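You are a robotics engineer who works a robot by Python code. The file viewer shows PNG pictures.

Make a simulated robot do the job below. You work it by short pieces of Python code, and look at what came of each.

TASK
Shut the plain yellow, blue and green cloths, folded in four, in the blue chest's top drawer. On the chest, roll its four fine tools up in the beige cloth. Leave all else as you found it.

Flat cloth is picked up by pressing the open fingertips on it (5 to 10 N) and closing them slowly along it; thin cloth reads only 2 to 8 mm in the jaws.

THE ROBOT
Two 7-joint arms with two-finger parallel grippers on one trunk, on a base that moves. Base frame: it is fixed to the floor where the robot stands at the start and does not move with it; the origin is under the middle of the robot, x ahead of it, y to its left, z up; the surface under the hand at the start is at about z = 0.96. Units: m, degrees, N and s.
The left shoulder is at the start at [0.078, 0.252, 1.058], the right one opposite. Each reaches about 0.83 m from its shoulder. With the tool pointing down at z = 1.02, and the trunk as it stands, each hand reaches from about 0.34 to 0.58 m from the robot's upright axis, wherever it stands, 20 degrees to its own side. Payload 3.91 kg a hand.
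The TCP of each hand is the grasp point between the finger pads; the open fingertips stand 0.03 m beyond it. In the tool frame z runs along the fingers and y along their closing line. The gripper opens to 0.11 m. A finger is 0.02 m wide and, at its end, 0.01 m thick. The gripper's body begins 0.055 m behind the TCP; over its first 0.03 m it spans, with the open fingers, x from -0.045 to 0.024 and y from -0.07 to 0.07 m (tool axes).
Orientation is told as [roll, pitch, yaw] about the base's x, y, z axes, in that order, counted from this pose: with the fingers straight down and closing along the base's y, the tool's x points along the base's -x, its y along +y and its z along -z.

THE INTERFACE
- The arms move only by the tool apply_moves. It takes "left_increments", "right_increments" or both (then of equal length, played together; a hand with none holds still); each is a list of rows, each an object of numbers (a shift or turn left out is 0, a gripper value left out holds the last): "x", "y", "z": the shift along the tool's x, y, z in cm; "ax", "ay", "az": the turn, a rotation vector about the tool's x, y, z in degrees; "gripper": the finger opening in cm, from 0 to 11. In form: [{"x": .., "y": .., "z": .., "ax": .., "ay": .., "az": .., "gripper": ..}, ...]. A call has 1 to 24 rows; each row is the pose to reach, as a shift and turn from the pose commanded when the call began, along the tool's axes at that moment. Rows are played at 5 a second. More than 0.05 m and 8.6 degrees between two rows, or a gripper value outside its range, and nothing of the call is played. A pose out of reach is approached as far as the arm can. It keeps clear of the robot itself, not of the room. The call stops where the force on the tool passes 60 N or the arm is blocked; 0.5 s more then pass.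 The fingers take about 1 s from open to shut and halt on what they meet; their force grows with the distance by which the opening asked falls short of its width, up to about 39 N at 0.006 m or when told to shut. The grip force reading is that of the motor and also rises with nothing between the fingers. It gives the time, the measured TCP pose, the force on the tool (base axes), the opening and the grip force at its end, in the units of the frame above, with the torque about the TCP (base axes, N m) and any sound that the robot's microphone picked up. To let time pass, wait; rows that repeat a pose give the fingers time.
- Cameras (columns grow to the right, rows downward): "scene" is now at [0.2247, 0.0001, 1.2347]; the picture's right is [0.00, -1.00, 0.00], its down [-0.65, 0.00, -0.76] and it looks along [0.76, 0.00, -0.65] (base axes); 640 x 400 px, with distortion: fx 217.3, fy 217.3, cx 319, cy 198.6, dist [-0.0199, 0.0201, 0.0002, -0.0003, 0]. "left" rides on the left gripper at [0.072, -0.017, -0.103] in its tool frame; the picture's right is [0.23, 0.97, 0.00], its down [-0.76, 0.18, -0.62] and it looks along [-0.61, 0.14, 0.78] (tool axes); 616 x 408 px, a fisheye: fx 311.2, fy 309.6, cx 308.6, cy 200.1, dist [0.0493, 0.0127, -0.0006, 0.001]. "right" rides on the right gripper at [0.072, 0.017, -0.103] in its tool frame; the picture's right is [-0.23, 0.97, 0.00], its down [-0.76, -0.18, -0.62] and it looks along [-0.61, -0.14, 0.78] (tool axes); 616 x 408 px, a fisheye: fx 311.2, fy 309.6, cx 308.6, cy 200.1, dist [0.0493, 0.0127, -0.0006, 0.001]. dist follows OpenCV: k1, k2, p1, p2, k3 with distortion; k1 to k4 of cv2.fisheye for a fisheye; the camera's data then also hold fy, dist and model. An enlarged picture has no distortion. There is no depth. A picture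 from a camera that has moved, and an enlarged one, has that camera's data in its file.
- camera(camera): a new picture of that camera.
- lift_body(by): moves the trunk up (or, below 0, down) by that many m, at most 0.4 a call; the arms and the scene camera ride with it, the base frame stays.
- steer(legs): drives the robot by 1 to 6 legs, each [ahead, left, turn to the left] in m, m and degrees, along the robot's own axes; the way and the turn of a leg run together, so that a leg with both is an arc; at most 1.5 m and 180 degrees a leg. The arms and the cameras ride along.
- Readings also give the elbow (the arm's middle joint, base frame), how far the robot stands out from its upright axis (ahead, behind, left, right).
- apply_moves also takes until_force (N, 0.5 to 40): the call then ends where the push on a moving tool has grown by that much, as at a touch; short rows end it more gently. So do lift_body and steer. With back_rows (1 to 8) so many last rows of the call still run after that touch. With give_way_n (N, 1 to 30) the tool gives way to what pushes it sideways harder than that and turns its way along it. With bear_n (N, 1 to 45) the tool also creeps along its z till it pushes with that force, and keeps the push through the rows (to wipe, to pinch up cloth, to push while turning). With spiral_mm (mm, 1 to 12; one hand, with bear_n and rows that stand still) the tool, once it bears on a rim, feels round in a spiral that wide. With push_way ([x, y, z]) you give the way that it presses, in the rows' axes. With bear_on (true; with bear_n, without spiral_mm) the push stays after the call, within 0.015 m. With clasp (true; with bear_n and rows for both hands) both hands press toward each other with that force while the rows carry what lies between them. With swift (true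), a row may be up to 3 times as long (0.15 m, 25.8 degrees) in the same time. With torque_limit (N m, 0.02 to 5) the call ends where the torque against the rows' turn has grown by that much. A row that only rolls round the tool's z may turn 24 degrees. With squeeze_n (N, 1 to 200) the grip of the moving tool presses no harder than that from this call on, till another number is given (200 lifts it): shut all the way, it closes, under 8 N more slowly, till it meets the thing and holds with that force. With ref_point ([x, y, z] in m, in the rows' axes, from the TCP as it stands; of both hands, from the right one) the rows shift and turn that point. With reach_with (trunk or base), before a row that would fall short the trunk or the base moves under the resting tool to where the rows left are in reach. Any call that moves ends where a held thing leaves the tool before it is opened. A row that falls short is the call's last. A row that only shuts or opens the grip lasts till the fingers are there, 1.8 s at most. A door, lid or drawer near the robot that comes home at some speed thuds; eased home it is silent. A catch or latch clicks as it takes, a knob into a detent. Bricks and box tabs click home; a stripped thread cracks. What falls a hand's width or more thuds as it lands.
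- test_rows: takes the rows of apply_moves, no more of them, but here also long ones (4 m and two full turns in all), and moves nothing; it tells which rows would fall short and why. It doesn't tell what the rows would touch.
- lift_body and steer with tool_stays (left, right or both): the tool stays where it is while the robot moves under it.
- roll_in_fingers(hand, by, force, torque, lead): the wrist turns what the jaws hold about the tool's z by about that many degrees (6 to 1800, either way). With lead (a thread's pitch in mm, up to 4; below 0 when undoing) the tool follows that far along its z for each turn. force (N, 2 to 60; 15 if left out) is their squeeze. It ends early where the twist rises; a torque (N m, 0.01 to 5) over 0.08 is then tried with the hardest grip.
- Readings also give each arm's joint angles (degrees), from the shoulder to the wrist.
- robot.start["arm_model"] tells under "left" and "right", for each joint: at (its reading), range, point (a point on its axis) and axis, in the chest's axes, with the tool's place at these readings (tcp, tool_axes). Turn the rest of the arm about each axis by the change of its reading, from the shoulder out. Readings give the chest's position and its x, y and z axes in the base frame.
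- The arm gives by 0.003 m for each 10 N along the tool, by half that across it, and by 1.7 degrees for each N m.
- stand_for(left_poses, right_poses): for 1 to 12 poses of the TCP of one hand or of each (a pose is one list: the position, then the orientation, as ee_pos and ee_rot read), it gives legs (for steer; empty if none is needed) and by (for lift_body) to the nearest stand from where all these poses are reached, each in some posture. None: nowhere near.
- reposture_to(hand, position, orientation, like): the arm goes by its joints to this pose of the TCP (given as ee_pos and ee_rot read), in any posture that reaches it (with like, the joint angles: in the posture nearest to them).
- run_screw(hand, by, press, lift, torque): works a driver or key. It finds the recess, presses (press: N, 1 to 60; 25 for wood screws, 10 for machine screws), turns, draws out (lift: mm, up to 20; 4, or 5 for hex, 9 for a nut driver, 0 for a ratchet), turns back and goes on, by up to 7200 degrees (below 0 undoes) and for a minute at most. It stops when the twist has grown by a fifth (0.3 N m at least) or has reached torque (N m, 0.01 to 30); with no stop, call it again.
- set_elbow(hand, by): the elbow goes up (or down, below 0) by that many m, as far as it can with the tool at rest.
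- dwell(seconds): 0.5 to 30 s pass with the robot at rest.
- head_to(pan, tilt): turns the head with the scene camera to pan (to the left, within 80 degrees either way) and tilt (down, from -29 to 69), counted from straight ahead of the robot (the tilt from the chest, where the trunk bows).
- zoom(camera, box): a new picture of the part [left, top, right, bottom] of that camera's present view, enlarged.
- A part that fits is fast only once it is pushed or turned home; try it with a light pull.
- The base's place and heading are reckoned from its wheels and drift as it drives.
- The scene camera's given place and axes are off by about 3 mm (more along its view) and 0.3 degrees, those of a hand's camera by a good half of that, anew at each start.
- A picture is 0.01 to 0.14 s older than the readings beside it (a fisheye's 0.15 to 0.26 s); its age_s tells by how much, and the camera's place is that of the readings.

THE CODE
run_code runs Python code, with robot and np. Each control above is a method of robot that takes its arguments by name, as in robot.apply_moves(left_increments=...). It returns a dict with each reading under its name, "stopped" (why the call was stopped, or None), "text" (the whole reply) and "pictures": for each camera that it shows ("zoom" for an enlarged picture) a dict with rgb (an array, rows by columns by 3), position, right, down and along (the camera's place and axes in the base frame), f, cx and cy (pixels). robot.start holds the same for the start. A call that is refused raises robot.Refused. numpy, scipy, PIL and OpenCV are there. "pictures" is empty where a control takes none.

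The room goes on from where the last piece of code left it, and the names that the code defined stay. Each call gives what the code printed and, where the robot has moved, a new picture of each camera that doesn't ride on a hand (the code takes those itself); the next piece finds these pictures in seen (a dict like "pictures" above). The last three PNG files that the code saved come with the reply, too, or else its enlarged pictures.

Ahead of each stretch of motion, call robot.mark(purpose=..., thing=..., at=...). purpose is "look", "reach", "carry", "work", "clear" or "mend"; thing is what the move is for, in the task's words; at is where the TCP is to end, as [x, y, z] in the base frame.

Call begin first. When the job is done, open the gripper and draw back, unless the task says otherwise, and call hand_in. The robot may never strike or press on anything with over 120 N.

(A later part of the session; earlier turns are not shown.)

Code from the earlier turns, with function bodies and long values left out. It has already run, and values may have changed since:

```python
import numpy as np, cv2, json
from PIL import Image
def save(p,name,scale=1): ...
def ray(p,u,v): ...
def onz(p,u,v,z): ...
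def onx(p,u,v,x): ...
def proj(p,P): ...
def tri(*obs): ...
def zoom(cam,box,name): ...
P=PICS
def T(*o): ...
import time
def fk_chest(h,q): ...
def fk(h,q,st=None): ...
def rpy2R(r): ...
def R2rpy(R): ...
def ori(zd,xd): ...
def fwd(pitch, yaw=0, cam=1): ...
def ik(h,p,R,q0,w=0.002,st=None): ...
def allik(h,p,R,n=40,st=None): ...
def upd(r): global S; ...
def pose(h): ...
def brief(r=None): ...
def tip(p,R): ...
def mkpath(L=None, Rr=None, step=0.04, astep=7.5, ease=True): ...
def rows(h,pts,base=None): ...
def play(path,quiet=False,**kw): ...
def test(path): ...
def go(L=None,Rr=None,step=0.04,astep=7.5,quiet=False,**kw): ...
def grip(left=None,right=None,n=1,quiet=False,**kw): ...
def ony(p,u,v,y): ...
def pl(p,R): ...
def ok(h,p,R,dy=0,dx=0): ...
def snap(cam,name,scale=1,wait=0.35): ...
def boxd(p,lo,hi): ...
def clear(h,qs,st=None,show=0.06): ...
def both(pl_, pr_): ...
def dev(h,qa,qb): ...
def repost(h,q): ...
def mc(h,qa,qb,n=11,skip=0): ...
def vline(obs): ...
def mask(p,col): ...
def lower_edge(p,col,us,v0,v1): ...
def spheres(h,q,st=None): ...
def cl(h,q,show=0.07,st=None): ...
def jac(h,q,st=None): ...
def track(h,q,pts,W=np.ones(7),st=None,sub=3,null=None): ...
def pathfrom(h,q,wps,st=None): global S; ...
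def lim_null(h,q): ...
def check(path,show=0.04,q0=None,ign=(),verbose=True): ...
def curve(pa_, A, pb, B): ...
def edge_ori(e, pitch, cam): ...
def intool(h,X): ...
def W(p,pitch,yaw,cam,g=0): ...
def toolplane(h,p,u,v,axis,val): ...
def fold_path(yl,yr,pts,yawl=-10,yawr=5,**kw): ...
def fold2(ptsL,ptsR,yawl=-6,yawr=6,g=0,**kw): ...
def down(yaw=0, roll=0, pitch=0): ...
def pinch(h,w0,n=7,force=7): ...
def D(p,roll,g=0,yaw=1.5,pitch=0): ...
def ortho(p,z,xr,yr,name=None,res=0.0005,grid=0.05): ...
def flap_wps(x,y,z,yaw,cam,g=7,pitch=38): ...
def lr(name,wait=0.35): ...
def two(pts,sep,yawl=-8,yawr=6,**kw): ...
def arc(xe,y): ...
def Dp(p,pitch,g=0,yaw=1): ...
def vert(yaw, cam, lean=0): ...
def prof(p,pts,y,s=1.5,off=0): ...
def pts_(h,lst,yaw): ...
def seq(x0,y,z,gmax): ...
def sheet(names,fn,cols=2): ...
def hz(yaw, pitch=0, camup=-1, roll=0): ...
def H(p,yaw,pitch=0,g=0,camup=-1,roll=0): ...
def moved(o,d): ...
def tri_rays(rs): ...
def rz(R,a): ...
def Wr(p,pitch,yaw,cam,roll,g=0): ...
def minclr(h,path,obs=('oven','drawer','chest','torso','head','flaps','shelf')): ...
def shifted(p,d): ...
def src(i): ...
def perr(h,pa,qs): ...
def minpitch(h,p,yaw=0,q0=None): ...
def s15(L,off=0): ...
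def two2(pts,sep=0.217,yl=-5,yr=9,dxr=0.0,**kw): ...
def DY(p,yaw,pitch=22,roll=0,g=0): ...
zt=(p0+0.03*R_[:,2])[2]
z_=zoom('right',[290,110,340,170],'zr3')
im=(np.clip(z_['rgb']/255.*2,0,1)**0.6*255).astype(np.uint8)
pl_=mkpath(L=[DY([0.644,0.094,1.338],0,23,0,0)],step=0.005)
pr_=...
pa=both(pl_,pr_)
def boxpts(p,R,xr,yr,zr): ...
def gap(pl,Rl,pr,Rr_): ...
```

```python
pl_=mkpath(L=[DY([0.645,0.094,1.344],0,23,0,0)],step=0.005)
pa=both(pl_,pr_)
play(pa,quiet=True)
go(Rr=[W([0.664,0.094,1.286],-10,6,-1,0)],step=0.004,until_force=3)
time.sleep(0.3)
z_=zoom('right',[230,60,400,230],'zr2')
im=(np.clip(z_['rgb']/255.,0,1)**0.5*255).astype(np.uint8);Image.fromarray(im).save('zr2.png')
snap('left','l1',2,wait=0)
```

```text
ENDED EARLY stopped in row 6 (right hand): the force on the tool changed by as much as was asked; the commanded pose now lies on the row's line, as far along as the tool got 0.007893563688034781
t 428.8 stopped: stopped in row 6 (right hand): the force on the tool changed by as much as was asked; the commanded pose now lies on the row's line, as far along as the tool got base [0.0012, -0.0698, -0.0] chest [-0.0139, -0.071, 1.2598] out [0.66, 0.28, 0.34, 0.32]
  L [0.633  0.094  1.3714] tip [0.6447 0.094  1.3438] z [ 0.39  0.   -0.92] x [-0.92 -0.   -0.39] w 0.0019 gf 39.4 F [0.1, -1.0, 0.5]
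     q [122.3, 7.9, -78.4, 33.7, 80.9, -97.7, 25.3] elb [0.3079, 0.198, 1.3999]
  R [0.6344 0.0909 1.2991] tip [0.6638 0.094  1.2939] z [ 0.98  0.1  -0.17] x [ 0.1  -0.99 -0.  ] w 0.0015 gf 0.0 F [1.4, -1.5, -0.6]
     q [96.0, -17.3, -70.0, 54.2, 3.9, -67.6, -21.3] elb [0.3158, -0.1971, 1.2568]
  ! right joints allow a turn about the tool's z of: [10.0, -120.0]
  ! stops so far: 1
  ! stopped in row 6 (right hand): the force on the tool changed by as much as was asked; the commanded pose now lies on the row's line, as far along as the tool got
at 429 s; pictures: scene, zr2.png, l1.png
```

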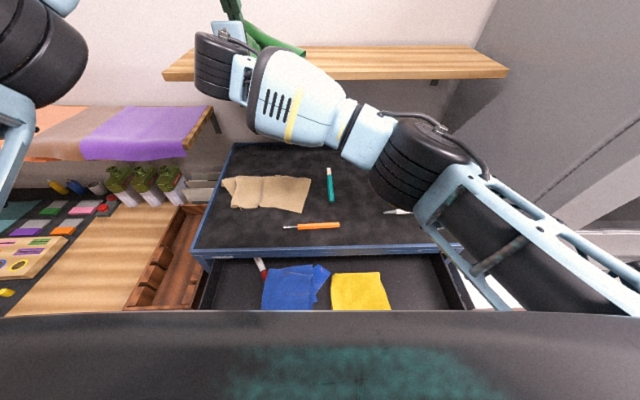

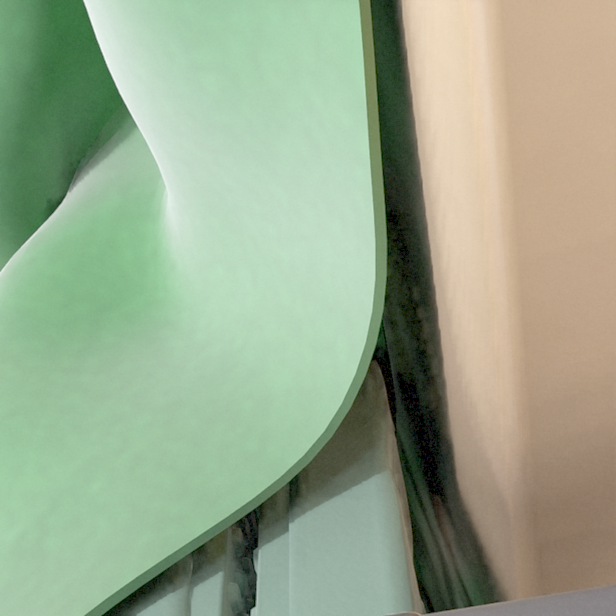

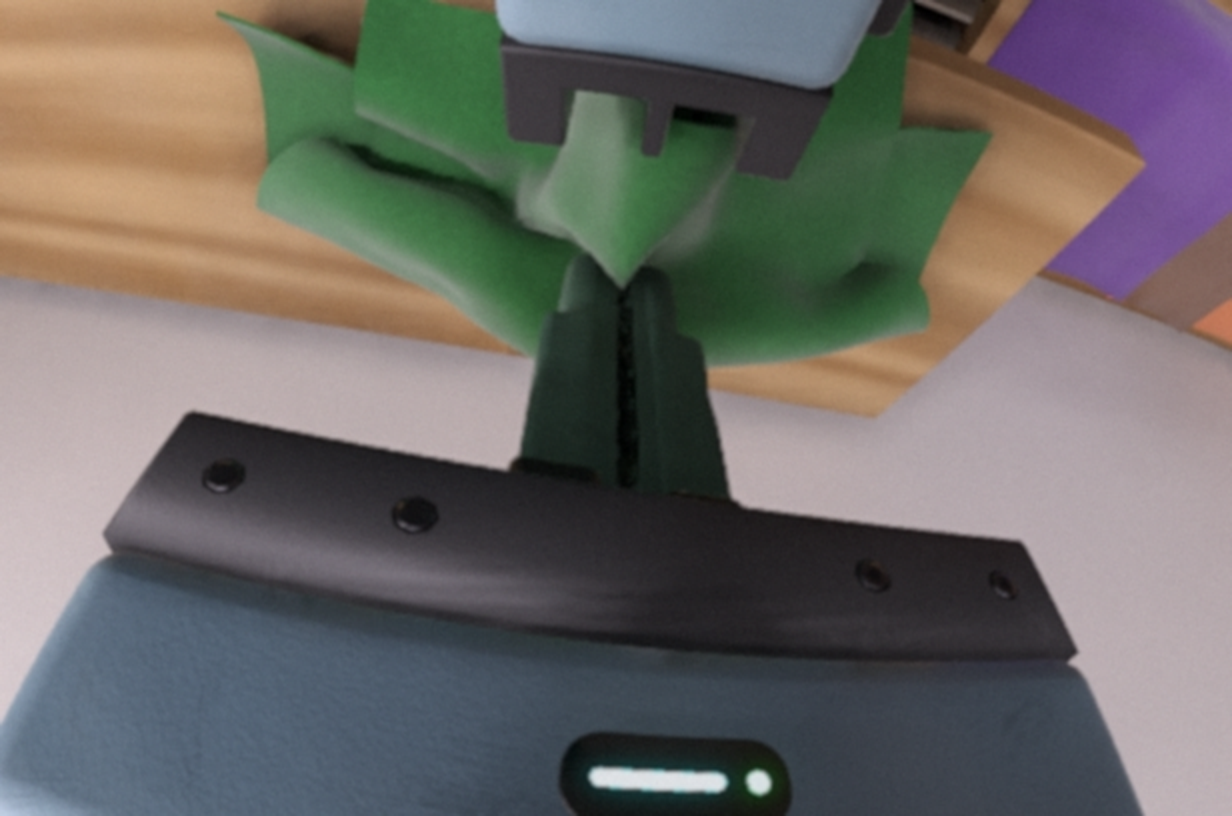

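```python
p0,R_=pose('right');zt=(p0+0.03*R_[:,2])[2]
pa=mkpath(Rr=[W([0.614,0.094,zt-0.0003],-10,6,-1,0)],step=0.008)
pa['right']=[(p0,R_,0)]*2+pa['right']
play(pa,bear_n=4,push_way=[float(v) for v in R_.T@np.array([0,0,-1.])])
time.sleep(0.3)
z_=zoom('right',[230,60,400,230],'zr2')
im=(np.clip(z_['rgb']/255.,0,1)**0.5*255).astype(np.uint8);Image.fromarray(im).save('zr2.png')
snap('left','l1',2,wait=0)
```

```text
t 431.5 stopped: None base [0.0012, -0.0698, -0.0] chest [-0.014, -0.071, 1.2598] out [0.65, 0.28, 0.34, 0.32]
  L [0.6329 0.0941 1.3716] tip [0.6446 0.0941 1.344 ] z [ 0.39  0.   -0.92] x [-0.92 -0.   -0.39] w 0.0019 gf 38.3 F [0.0, -1.0, 0.4]
     q [122.3, 7.9, -78.4, 33.7, 80.9, -97.7, 25.3] elb [0.3081, 0.1982, 1.401]
  R [0.5848 0.0908 1.2989] tip [0.6142 0.0939 1.2939] z [ 0.98  0.1  -0.17] x [ 0.1  -0.99 -0.  ] w 0.0012 gf 0.0 F [3.3, -1.4, 3.8]
     q [93.6, -14.0, -70.5, 69.2, 2.3, -78.6, -20.1] elb [0.3219, -0.215, 1.2432]
  ! right joints allow a turn about the tool's z of: [40.0, -160.0]
  ! stops so far: 1
at 432 s; pictures: scene, zr2.png, l1.png
```

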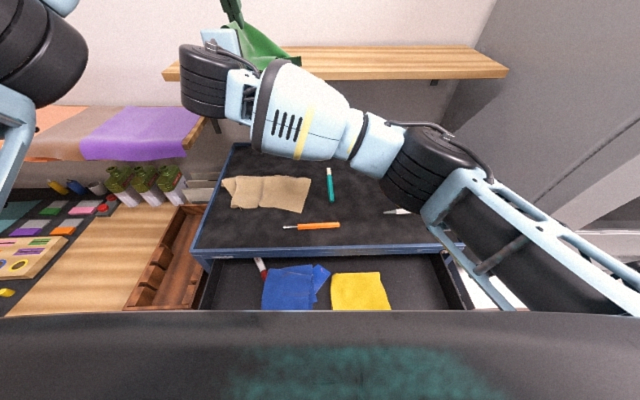

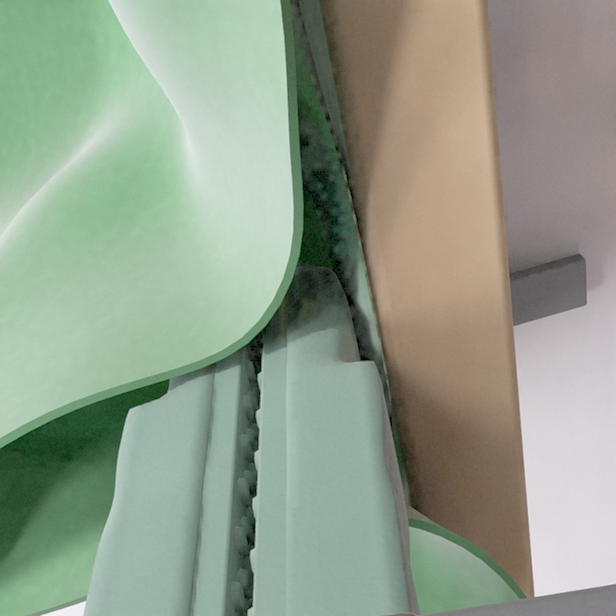

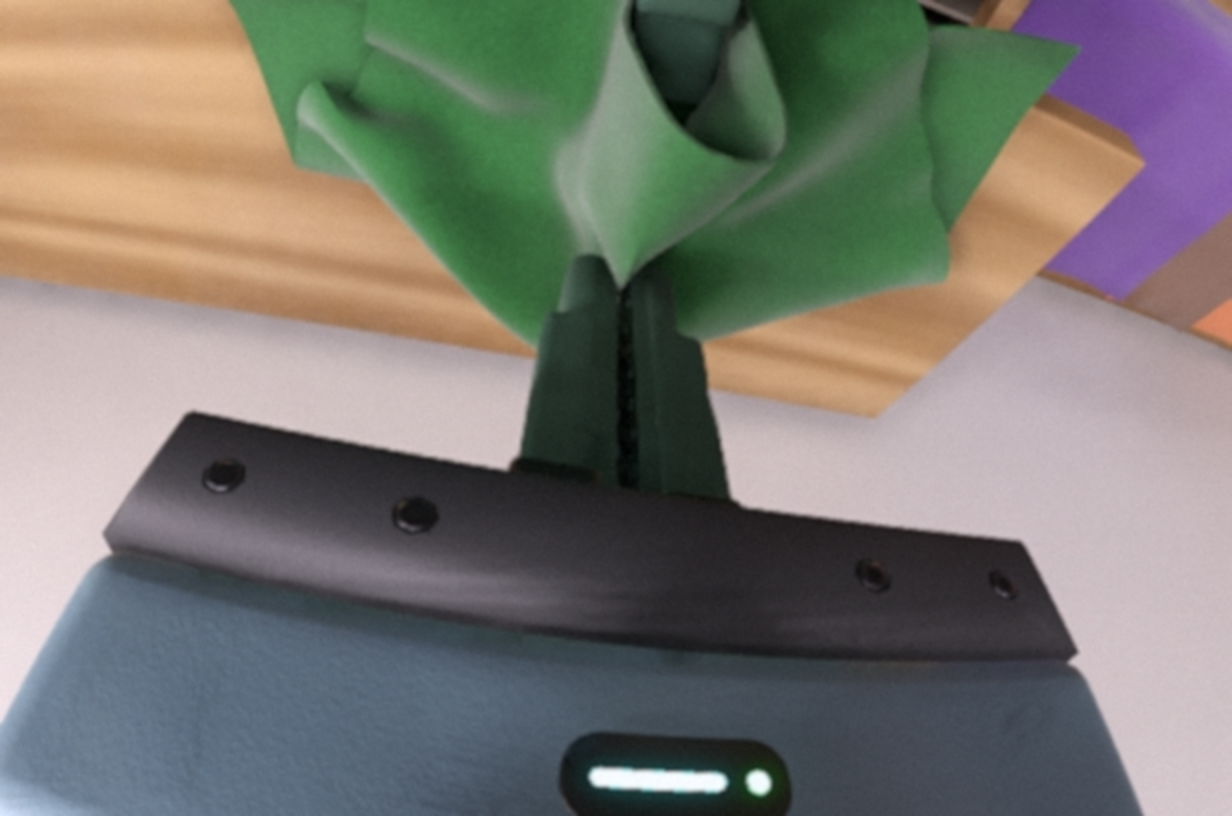

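```python
pa=mkpath(Rr=[W([0.608,0.094,1.300],-9,6,-1,0.5),W([0.565,0.090,1.297],-3,6,-1,2.2),W([0.553,0.089,1.285],5,6,-1,2.6)],step=[0.008,0.016,0.014]);w,Q=check(pa);r=test(pa)
assert 'every row' in r['text']
play(pa)
time.sleep(0.3)
z_=zoom('right',[210,30,410,230],'zr2')
im=(np.clip(z_['rgb']/255.,0,1)**0.7*255).astype(np.uint8);Image.fromarray(im).save('zr2.png')
snap('left','l1',2,wait=0);zoom('left',[200,0,460,20],'zl')
```

```text
right 7 rows; end q [ 90. -10. -81.  86. -13. -87. -10.] elbow [ 0.327 -0.239  1.217] err 0.0 min|j6| 79.0 max j4 86.0 {}
  hands (0.025, 'cam', 'body', 0)
7 rows: every row is in reach
t 433.4 stopped: None base [0.0012, -0.0698, -0.0] chest [-0.0139, -0.0709, 1.2598] out [0.65, 0.28, 0.34, 0.32]
  L [0.6327 0.0944 1.3726] tip [0.6444 0.0944 1.345 ] z [ 0.39  0.   -0.92] x [-0.92 -0.   -0.39] w 0.0019 gf 38.5 F [-0.1, -1.0, 0.4]
     q [122.4, 7.9, -78.4, 33.7, 80.9, -97.7, 25.4] elb [0.3071, 0.1979, 1.4009]
  R [0.5221 0.087  1.2807] tip [0.5518 0.0901 1.2831] z [0.99 0.1  0.08] x [ 0.1  -0.99  0.01] w 0.0251 gf 0.1 F [0.4, -1.4, -2.6]
     q [88.9, -9.8, -79.8, 86.0, -13.9, -87.2, -11.1] elb [0.326, -0.237, 1.212]
  ! right joints allow a turn about the tool's z of: [80.0, -140.0]
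  ! stops so far: 1
at 433 s; pictures: scene, zr2.png, l1.png, zl.png
```

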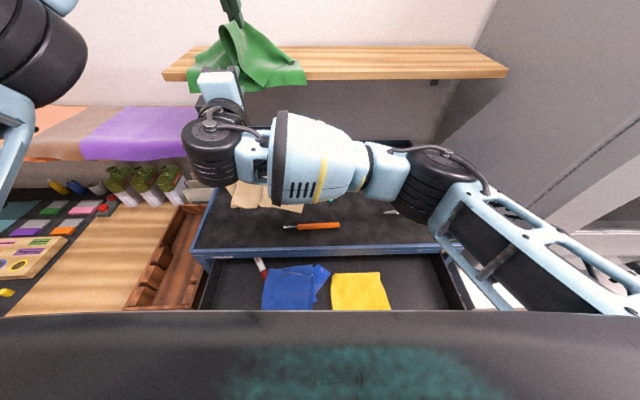

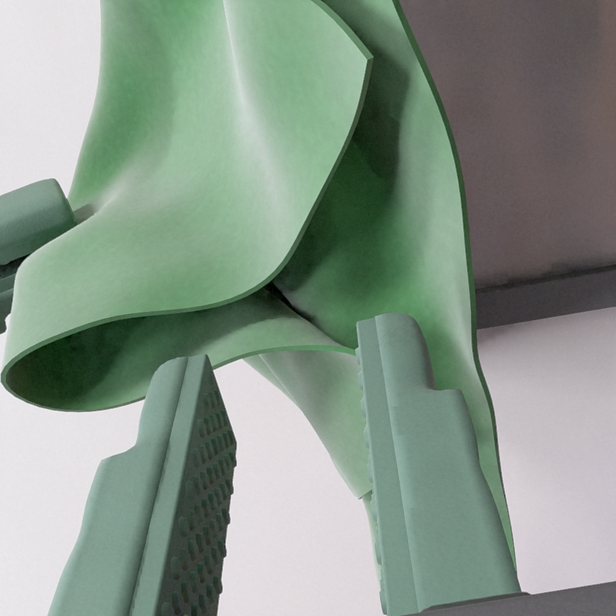

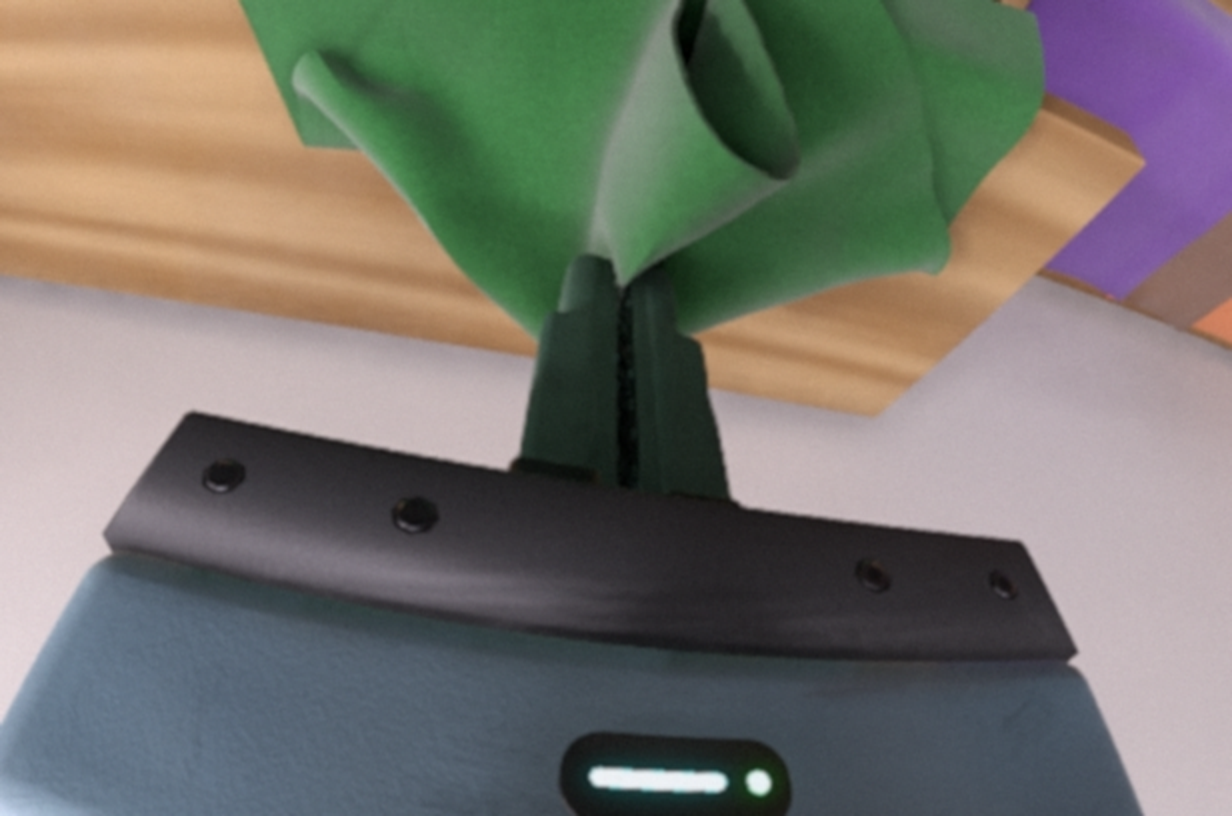

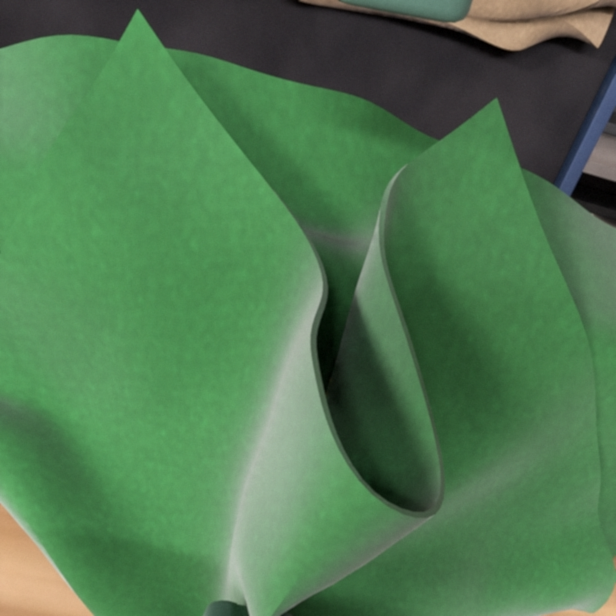

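```python
eL=[(0,48),(35,39),(70,35),(115,40),(180,50),(230,63),(280,80),(330,89),(370,100),(400,117),(435,138),(525,170),(560,190),(615,220)]
eR=[(398,0),(425,65),(450,140),(464,200),(470,260),(474,320),(477,360),(488,395),(495,430),(505,490),(515,560)]
print(curve(P['zl'],eL,P['zr2'],eR).round(4))
print('top corners',T(('zl',138,10,1),('zr2',372,60,1)),T(('zl',497,99,1),('zr2',362,497,1)))
print('top crest front',T(('zl',425,515,1),('zr2',3,378,1)))
zoom('scene',[170,15,320,105],'zs')
```

```text
[[0.5746 0.0302 1.261  0.0098]
 [0.5733 0.0333 1.2595 0.0062]
 [0.5725 0.0364 1.2583 0.0028]
 [0.5724 0.0423 1.2566 0.0001]
 [0.5715 0.0551 1.2534 0.    ]
 [0.5713 0.0654 1.2517 0.    ]
 [0.5715 0.0763 1.2511 0.    ]
 [0.5703 0.087  1.2513 0.0001]
 [0.5698 0.0959 1.2516 0.0001]
 [0.5707 0.1032 1.2517 0.0001]
 [0.5723 0.1125 1.2504 0.0001]
 [0.5728 0.1353 1.2489 0.0002]
 [0.5743 0.1452 1.2484 0.0001]
 [0.5762 0.1617 1.2478 0.0001]]
top corners (array([0.5665, 0.0461, 1.2621]), [0.0016, 0.0016]) (array([0.556 , 0.118 , 1.2777]), [0.003, 0.003])
top crest front (array([0.5873, 0.1053, 1.3602]), [0.0057, 0.0057])
at 433 s; pictures: zs.png
```

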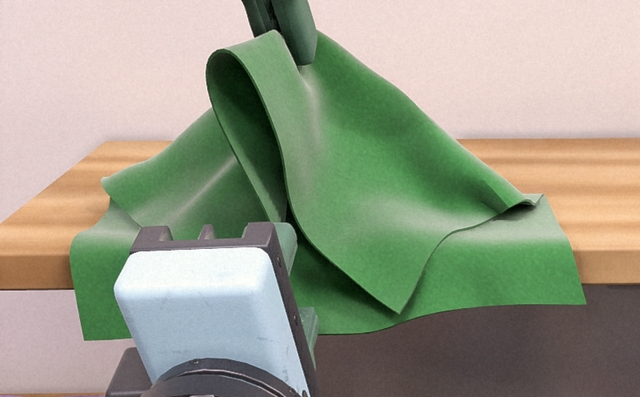

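```python
print('ends',onx(P['zs'],83,340,0.585).round(3),onx(P['zs'],586,304,0.585).round(3))
pl_=mkpath(L=[DY([0.637,0.096,1.367],0,23,0,0)],step=0.008)
pr_=mkpath(Rr=[W([0.548,0.092,1.243],22,7,-1,3.0)],step=0.015,astep=6)
pa=both(pl_,pr_);w,Q=check(pa);r=test(pa)
assert 'every row' in r['text']
play(pa)
time.sleep(0.5)
z_=zoom('right',[200,20,420,240],'zr2');zoom('left',[180,0,480,20],'zl');zoom('scene',[170,15,320,115],'zs')
```

```text
ends [0.585 0.215 1.24 ] [ 0.585 -0.045  1.258]
left 5 rows; end q [125.   6. -78.  30.  81. -99.  23.] elbow [0.301 0.188 1.414] err 0.0 min|j6| 98.0 max j4 33.0 {}
right 5 rows; end q [ 84.  -9. -92.  81. -36. -85.   4.] elbow [ 0.32 -0.24  1.18] err 0.0 min|j6| 85.0 max j4 86.0 {}
5 rows: every row is in reach
t 434.9 stopped: None base [0.0012, -0.0698, -0.0] chest [-0.014, -0.0709, 1.26] out [0.64, 0.28, 0.33, 0.32]
  L [0.6253 0.0952 1.3941] tip [0.637  0.0952 1.3665] z [ 0.39  0.   -0.92] x [-0.92 -0.   -0.39] w 0.0019 gf 38.9 F [0.2, -1.1, 0.3]
     q [124.6, 6.3, -77.8, 30.1, 80.9, -99.5, 23.4] elb [0.301, 0.189, 1.413]
  R [0.5209 0.0886 1.2316] tip [0.5485 0.0919 1.2428] z [0.92 0.11 0.37] x [ 0.12 -0.99 -0.  ] w 0.0282 gf 0.1 F [0.0, -0.9, -3.7]
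     q [84.5, -9.4, -92.8, 80.7, -35.1, -85.3, 4.9] elb [0.3201, -0.239, 1.1809]
  ! left joints allow a turn about the tool's z of: [190.0, -150.0]
  ! right joints allow a turn about the tool's z of: [160.0, -120.0]
  ! stops so far: 1
at 436 s; pictures: scene, zr2.png, zl.png, zs.png
```

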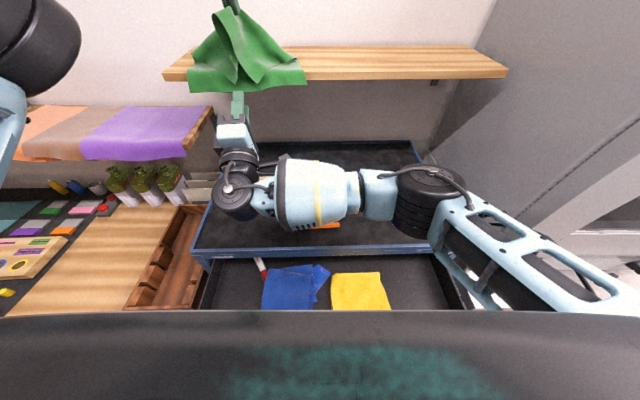

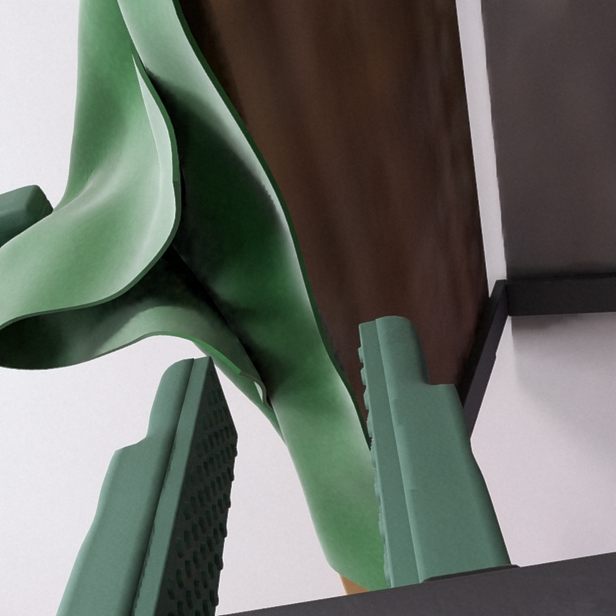

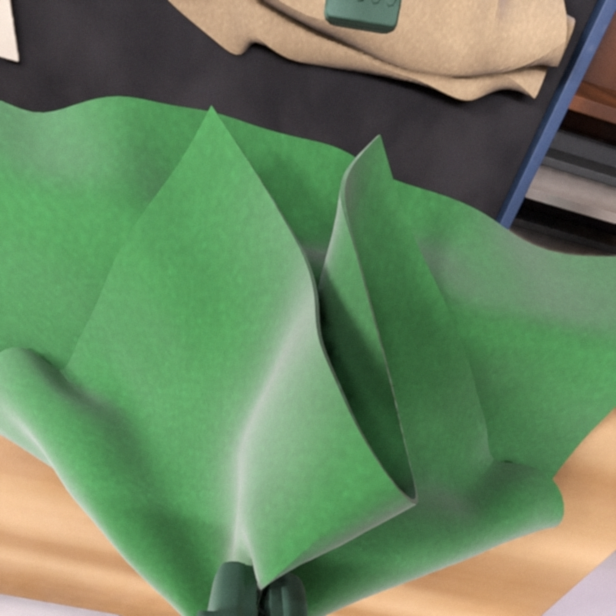

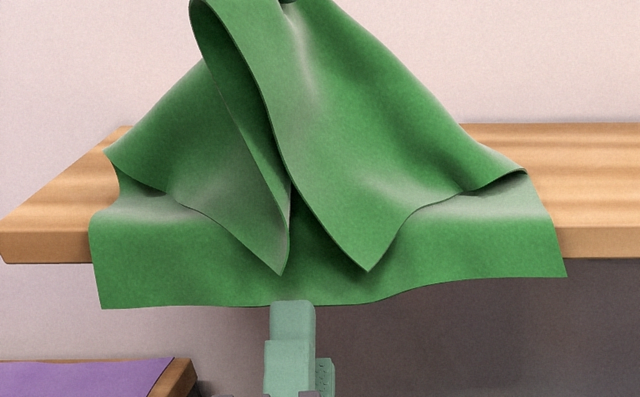

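```python
eL=[(120,97),(170,103),(230,118),(280,133),(330,146),(400,182),(450,196),(490,219)]
eR=[(175,0),(200,55),(235,115),(270,175),(297,245),(312,300),(330,355),(355,405),(370,445)]
E=curve(P['zl'],eL,P['zr2'],eR);print(E.round(4))
eS=lower_edge(P['zs'],'green',list(range(105,262,6))+list(range(325,565,6)),265,312)
print(curve(P['zr2'],eR,P['zs'],eS).round(4))
print('top corners',T(('zl',212,107,1),('zs',369,271,1)),T(('zl',379,136,1),('zs',281,274,1)))
print('ends',onx(P['zs'],102,308,0.585).round(3),onx(P['zs'],566,277,0.585).round(3))
```

```text
[[0.5739 0.0336 1.2567 0.0001]
 [0.5728 0.0464 1.2529 0.    ]
 [0.5729 0.0628 1.2489 0.    ]
 [0.5728 0.0773 1.248  0.0001]
 [0.572  0.0923 1.2477 0.    ]
 [0.5747 0.1155 1.2469 0.0001]
 [0.5746 0.1319 1.2454 0.0002]
 [0.5788 0.1422 1.2494 0.0048]]
[[0.5741 0.029  1.2575 0.0003]
 [0.5731 0.0376 1.2557 0.0002]
 [0.5729 0.0478 1.2525 0.0002]
 [0.5729 0.0599 1.2492 0.0002]
 [0.5726 0.0741 1.2478 0.0003]
 [0.5718 0.0871 1.2477 0.0002]
 [0.5718 0.1012 1.2474 0.0001]
 [0.5744 0.1183 1.2462 0.    ]
 [0.5756 0.1326 1.2458 0.    ]]
top corners (array([0.568 , 0.058 , 1.2662]), [0.0013, 0.0013]) (array([0.5626, 0.1019, 1.267 ]), [0.0009, 0.0009])
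ends [0.585 0.214 1.241] [ 0.585 -0.045  1.257]
at 436 s; pictures: none, as the robot has not moved
```

```python
R_=fwd(38,7,-1);t=np.array([0.586,0.088,1.264])
pa=mkpath(Rr=[W(t-0.036*R_[:,2],38,7,-1,2.2),W(t,38,7,-1,2.2)],step=[0.012,0.01],astep=6);w,Q=check(pa);r=test(pa)
assert 'every row' in r['text']
play(pa,quiet=True)
grip(right=0)
time.sleep(0.3)
z_=zoom('right',[200,20,420,240],'zr2');zoom('left',[180,0,480,20],'zl');zoom('scene',[170,15,320,115],'zs')
```

```text
right 8 rows; end q [ 86. -13. -98.  62. -50. -81.  21.] elbow [ 0.316 -0.22   1.187] err 0.0 min|j6| 81.0 max j4 79.0 {}
8 rows: every row is in reach
t 438.4 stopped: None base [0.0012, -0.0698, -0.0] chest [-0.014, -0.0709, 1.26] out [0.64, 0.28, 0.33, 0.32]
  L [0.6255 0.0953 1.3937] tip [0.6372 0.0953 1.3661] z [ 0.39  0.   -0.92] x [-0.92 -0.   -0.39] w 0.0019 gf 38.8 F [0.1, -1.0, 0.4]
     q [124.6, 6.3, -77.9, 30.1, 80.9, -99.5, 23.4] elb [0.3021, 0.189, 1.413]
  R [0.5627 0.0847 1.2454] tip [0.5862 0.0876 1.2638] z [0.78 0.1  0.61] x [ 0.12 -0.99 -0.  ] w 0.0019 gf 39.3 F [-0.5, -0.2, -3.5]
     q [85.3, -12.7, -97.3, 62.5, -50.2, -80.4, 20.2] elb [0.316, -0.2211, 1.1838]
  ! right joints allow a turn about the tool's z of: [160.0, -130.0]
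  ! stops so far: 1
at 439 s; pictures: scene, zr2.png, zl.png, zs.png
```

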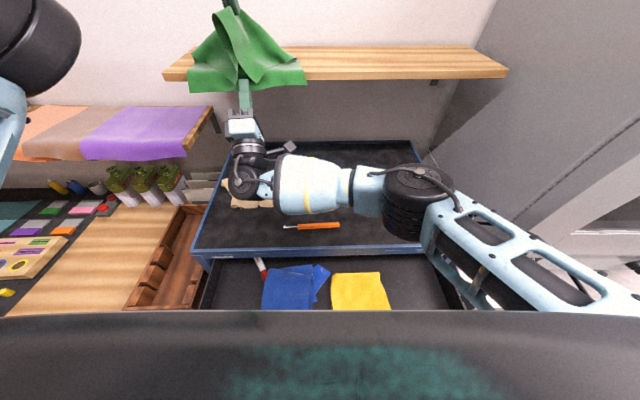

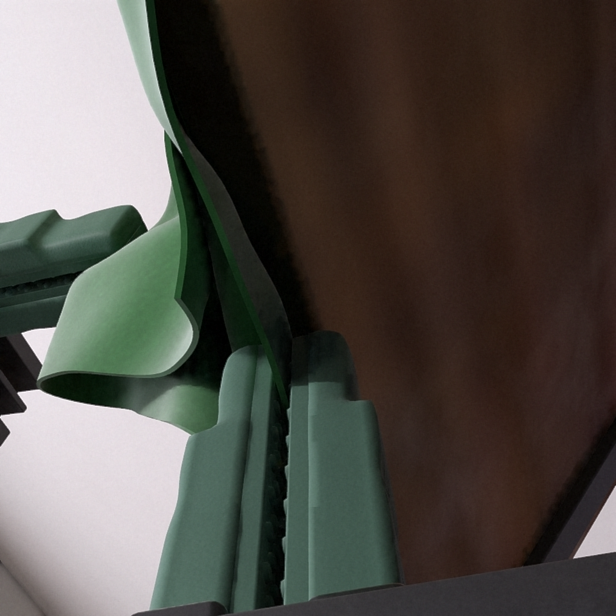

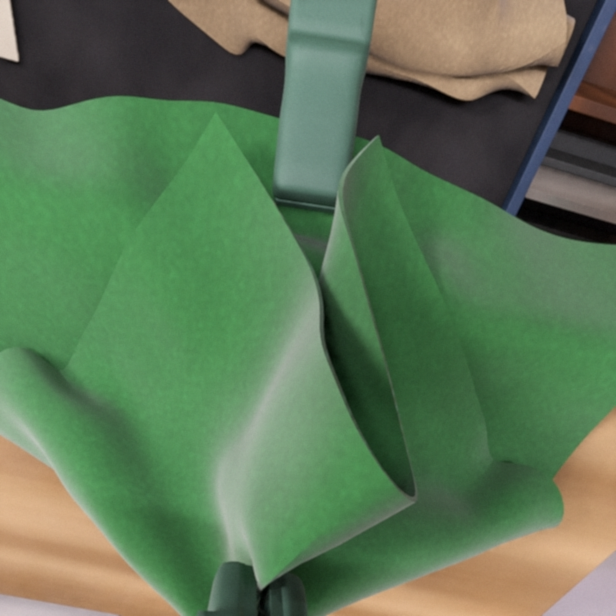

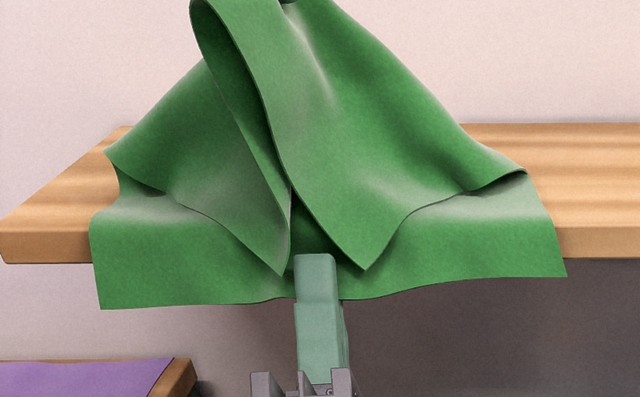

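```python
pa=mkpath([DY([0.625,0.093,1.376],0,23),DY([0.605,0.091,1.388],0,22),DY([0.585,0.09,1.398],0,21)],
          [W([0.556,0.088,1.29],34,7,-1),W([0.538,0.088,1.335],30,7,-1),W([0.537,0.089,1.372],28,7,-1)],step=0.012,astep=5)
w,Q=check(pa);r=test(pa);print([gap(a[0],a[1],b[0],b[1]) for a,b in zip(pa['left'],pa['right'])])
assert 'every row' in r['text']
robot.mark(purpose='mend',thing="the green cloth's lower layer",at=pa['right'][-1][0].tolist())
play(pa)
time.sleep(0.5)
lr('h2',wait=0);zoom('left',[180,0,480,20],'zl');zoom('scene',[150,0,320,115],'zs')
```

```text
left 12 rows; end q [ 128.   12.  -77.   44.   86. -107.   33.] elbow [0.289 0.224 1.429] err 0.0 min|j6| 100.0 max j4 44.0 {}
right 12 rows; end q [ 94.  -9. -84.  84. -32. -84.  -3.] elbow [ 0.329 -0.242  1.24 ] err 0.0 min|j6| 81.0 max j4 84.0 {}
12 rows: every row is in reach
[0.1748, 0.1697, 0.1638, 0.157, 0.1497, 0.1414, 0.1321, 0.1222, 0.1124, 0.1025, 0.0923, 0.0877]
t 441.5 stopped: None base [0.0012, -0.0698, -0.0] chest [-0.0137, -0.0709, 1.2598] out [0.59, 0.28, 0.37, 0.32]
  L [0.574  0.0907 1.4265] tip [0.5848 0.0907 1.3985] z [ 0.36  0.   -0.93] x [-0.93  0.   -0.36] w 0.0019 gf 38.9 F [0.3, -1.0, 0.4]
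     q [127.1, 12.3, -74.7, 44.8, 83.4, -107.6, 32.6] elb [0.2919, 0.224, 1.4248]
  R [0.5107 0.0856 1.3577] tip [0.5369 0.0889 1.3719] z [0.87 0.11 0.47] x [ 0.13 -0.99  0.  ] w 0.0019 gf 39.8 F [-0.2, -0.9, -3.9]
     q [94.9, -8.8, -85.1, 84.3, -31.5, -83.9, -2.4] elb [0.3299, -0.2421, 1.243]
  ! left joints allow a turn about the tool's z of: [200.0, -140.0]
  ! right joints allow a turn about the tool's z of: [130.0, -120.0]
  ! stops so far: 1
at 443 s; pictures: scene, lrh2.png, zl.png, zs.png
```

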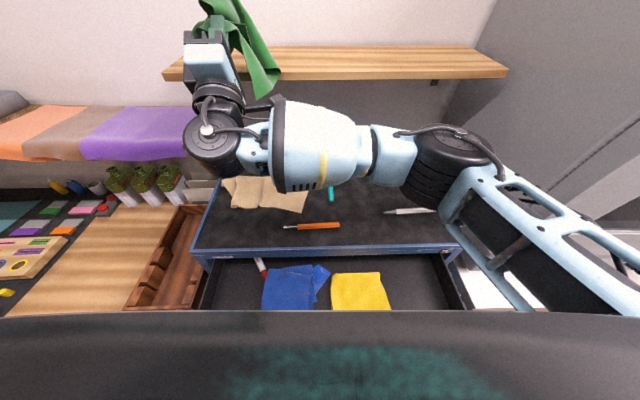

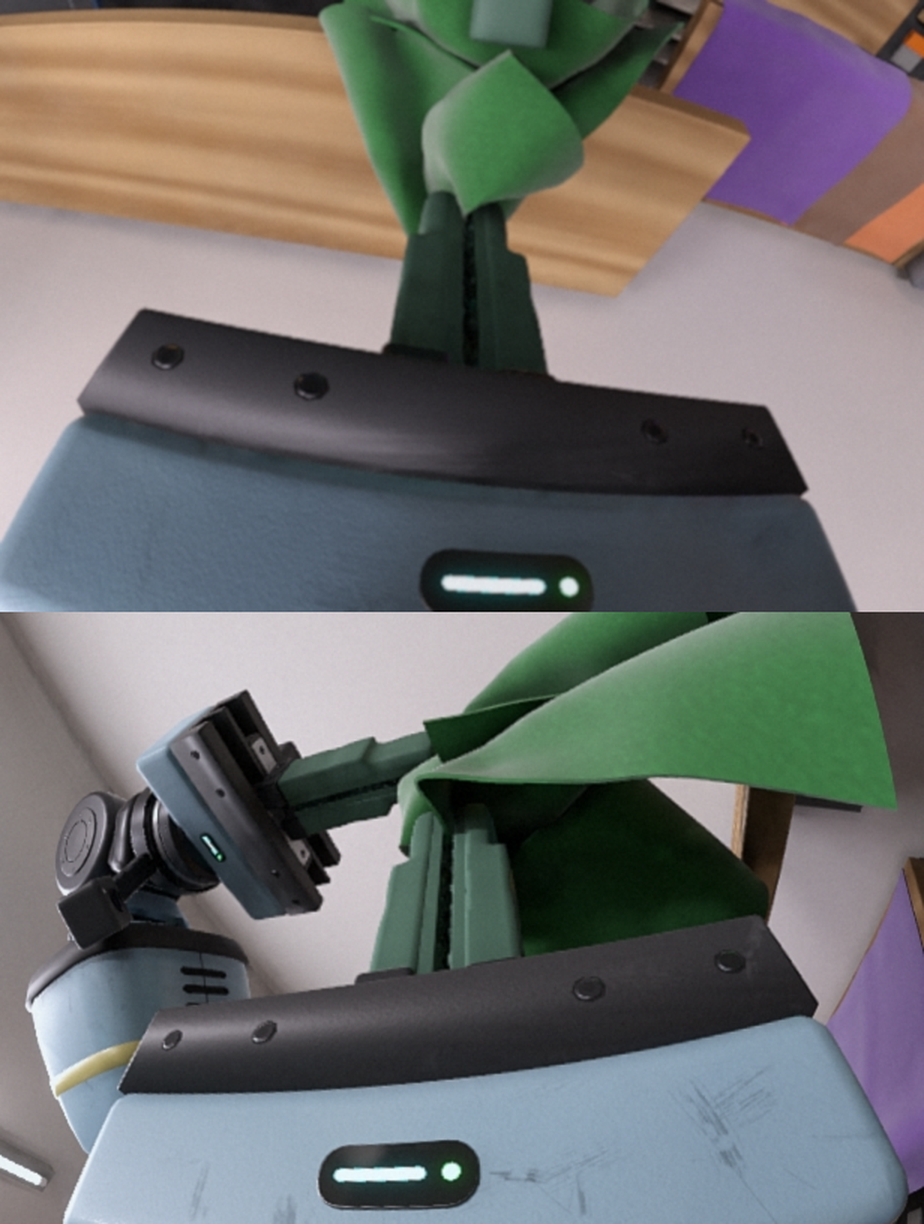

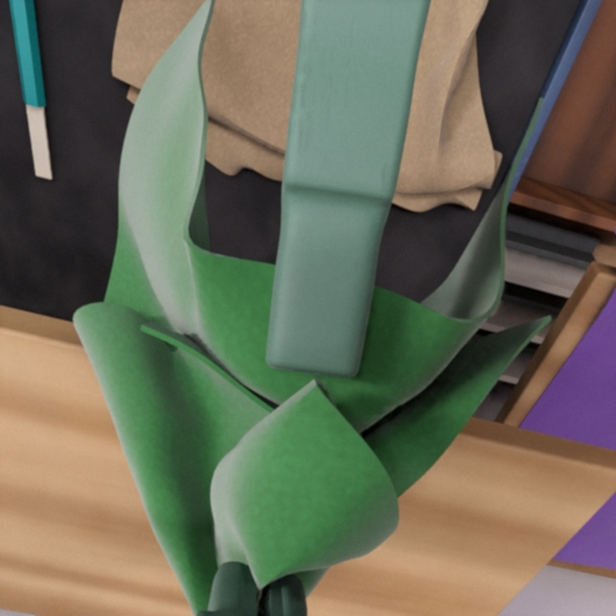

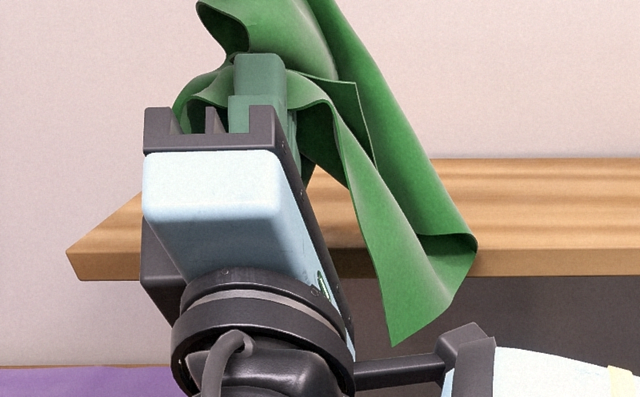

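```python
robot.mark(purpose='mend',thing="the green cloth's left corner",at=H([0.52,0.10,1.32],-22,12)[0].tolist())
pl_=mkpath(L=[DY([0.582,0.12,1.425],0,27,0,3),H([0.53,0.21,1.39],-18,-25,4),H([0.50,0.17,1.325],-24,8,4)],step=[0.015,0.035,0.035],astep=7.5)
pr_=mkpath(Rr=[W([0.532,0.075,1.385],18,8,-1),W([0.522,0.04,1.41],-5,8,-1),W([0.52,0.03,1.415],-18,8,-1)],step=0.015,astep=5)
pa=both(pl_,pr_);w,Q=check(pa,show=0.05);r=test(pa);print([gap(a[0],a[1],b[0],b[1]) for a,b in zip(pa['left'],pa['right'])])
```

```text
left 14 rows; end q [ 79.  75. -61. 134.   6. -33.  83.] elbow [0.114 0.497 1.235] err 0.0 min|j6| 33.0 max j4 134.0 {}
right 14 rows; end q [ 104.   -8.  -55.   89.   20. -102.  -32.] elbow [ 0.329 -0.253  1.309] err 0.0 min|j6| 84.0 max j4 95.0 {}
  hands (0.048, 'fing', 'fing', 0)
14 rows: every row is in reach
[0.0878, 0.0842, 0.073, 0.0463, 0.038, 0.0478, 0.0622, 0.0804, 0.0878, 0.0923, 0.096, 0.0966, 0.0902, 0.0874]
at 443 s; pictures: scene
```

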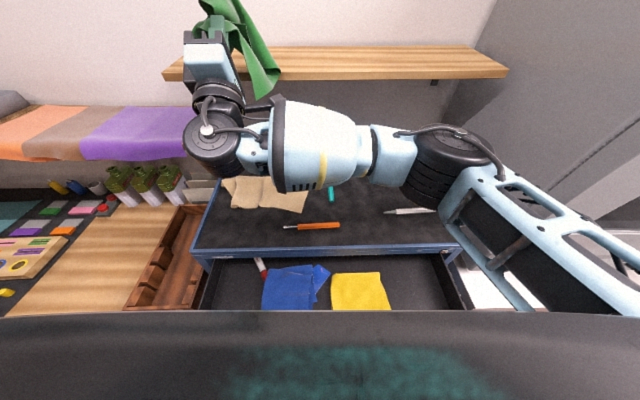

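```python
pl_=mkpath(L=[DY([0.582,0.13,1.422],0,28,0,3),H([0.56,0.215,1.42],-12,-35,4),H([0.52,0.16,1.435],-18,-8,4.5),H([0.50,0.085,1.445],-18,0,4.5)],step=[0.018,0.035,0.03,0.03],astep=7.5)
pr_=mkpath(Rr=[W([0.537,0.08,1.376],26,7,-1),W([0.545,0.03,1.43],8,8,-1),W([0.555,0.0,1.51],-12,8,-1),W([0.56,0.0,1.548],-20,8,-1)],step=[0.004,0.018,0.02,0.016],astep=5)
pa=both(pl_,pr_);w,Q=check(pa,show=0.05);r=test(pa);print([gap(a[0],a[1],b[0],b[1]) for a,b in zip(pa['left'],pa['right'])])
```

```text
left 16 rows; end q [110.  52. -65. 127.  39. -66.  66.] elbow [0.225 0.426 1.317] err 0.0 min|j6| 60.0 max j4 127.0 {}
right 16 rows; end q [123. -10. -48.  60.  32. -92. -46.] elbow [ 0.292 -0.244  1.411] err 0.0 min|j6| 84.0 max j4 95.0 {}
  hands (0.048, 'fing', 'fing', 0)
16 rows: every row is in reach
[0.0906, 0.0918, 0.088, 0.0671, 0.0534, 0.0706, 0.0874, 0.1039, 0.1063, 0.1032, 0.0989, 0.0923, 0.0788, 0.0577, 0.0436, 0.0436]
at 443 s; pictures: scene
```

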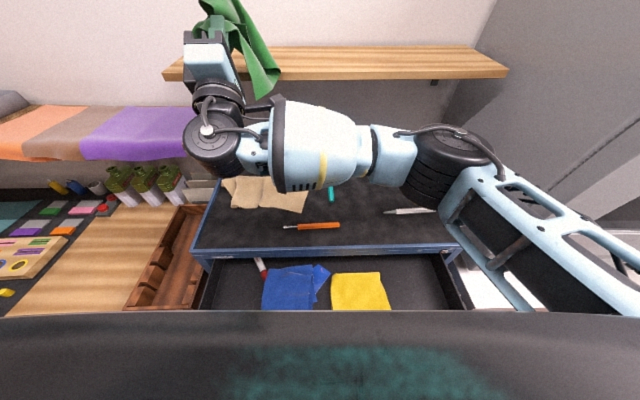

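```python
assert 'every row' in r['text']
grip(left=2.5,quiet=True)
pa['left']=[(p,R,max(g,2.5)) for p,R,g in pa['left']]
play(pa)
lr('h3',wait=1.0);snap('scene','s2',2,wait=0)
```

```text
t 446.8 stopped: None base [0.0012, -0.0698, -0.0] chest [-0.0138, -0.0708, 1.2599] out [0.56, 0.28, 0.57, 0.32]
  L [0.4725 0.0944 1.4446] tip [0.501  0.085  1.4445] z [ 0.95 -0.31 -0.  ] x [-0. -0. -1.] w 0.044 gf 0.0 F [0.9, -3.4, 1.1]
     q [108.6, 51.5, -63.4, 126.3, 38.9, -66.3, 64.8] elb [0.228, 0.4251, 1.3129]
  R [ 0.5323 -0.0032  1.5579] tip [0.5602 0.0008 1.5477] z [ 0.93  0.13 -0.34] x [ 0.14 -0.99 -0.  ] w 0.0019 gf 38.9 F [0.6, -1.9, -2.9]
     q [122.2, -10.2, -47.5, 59.7, 31.1, -92.1, -46.0] elb [0.293, -0.242, 1.4089]
  ! left joints allow a turn about the tool's z of: [280.0, -180.0]
  ! right joints allow a turn about the tool's z of: [70.0, -140.0]
  ! stops so far: 1
at 449 s; pictures: scene, lrh3.png, s2.png
```

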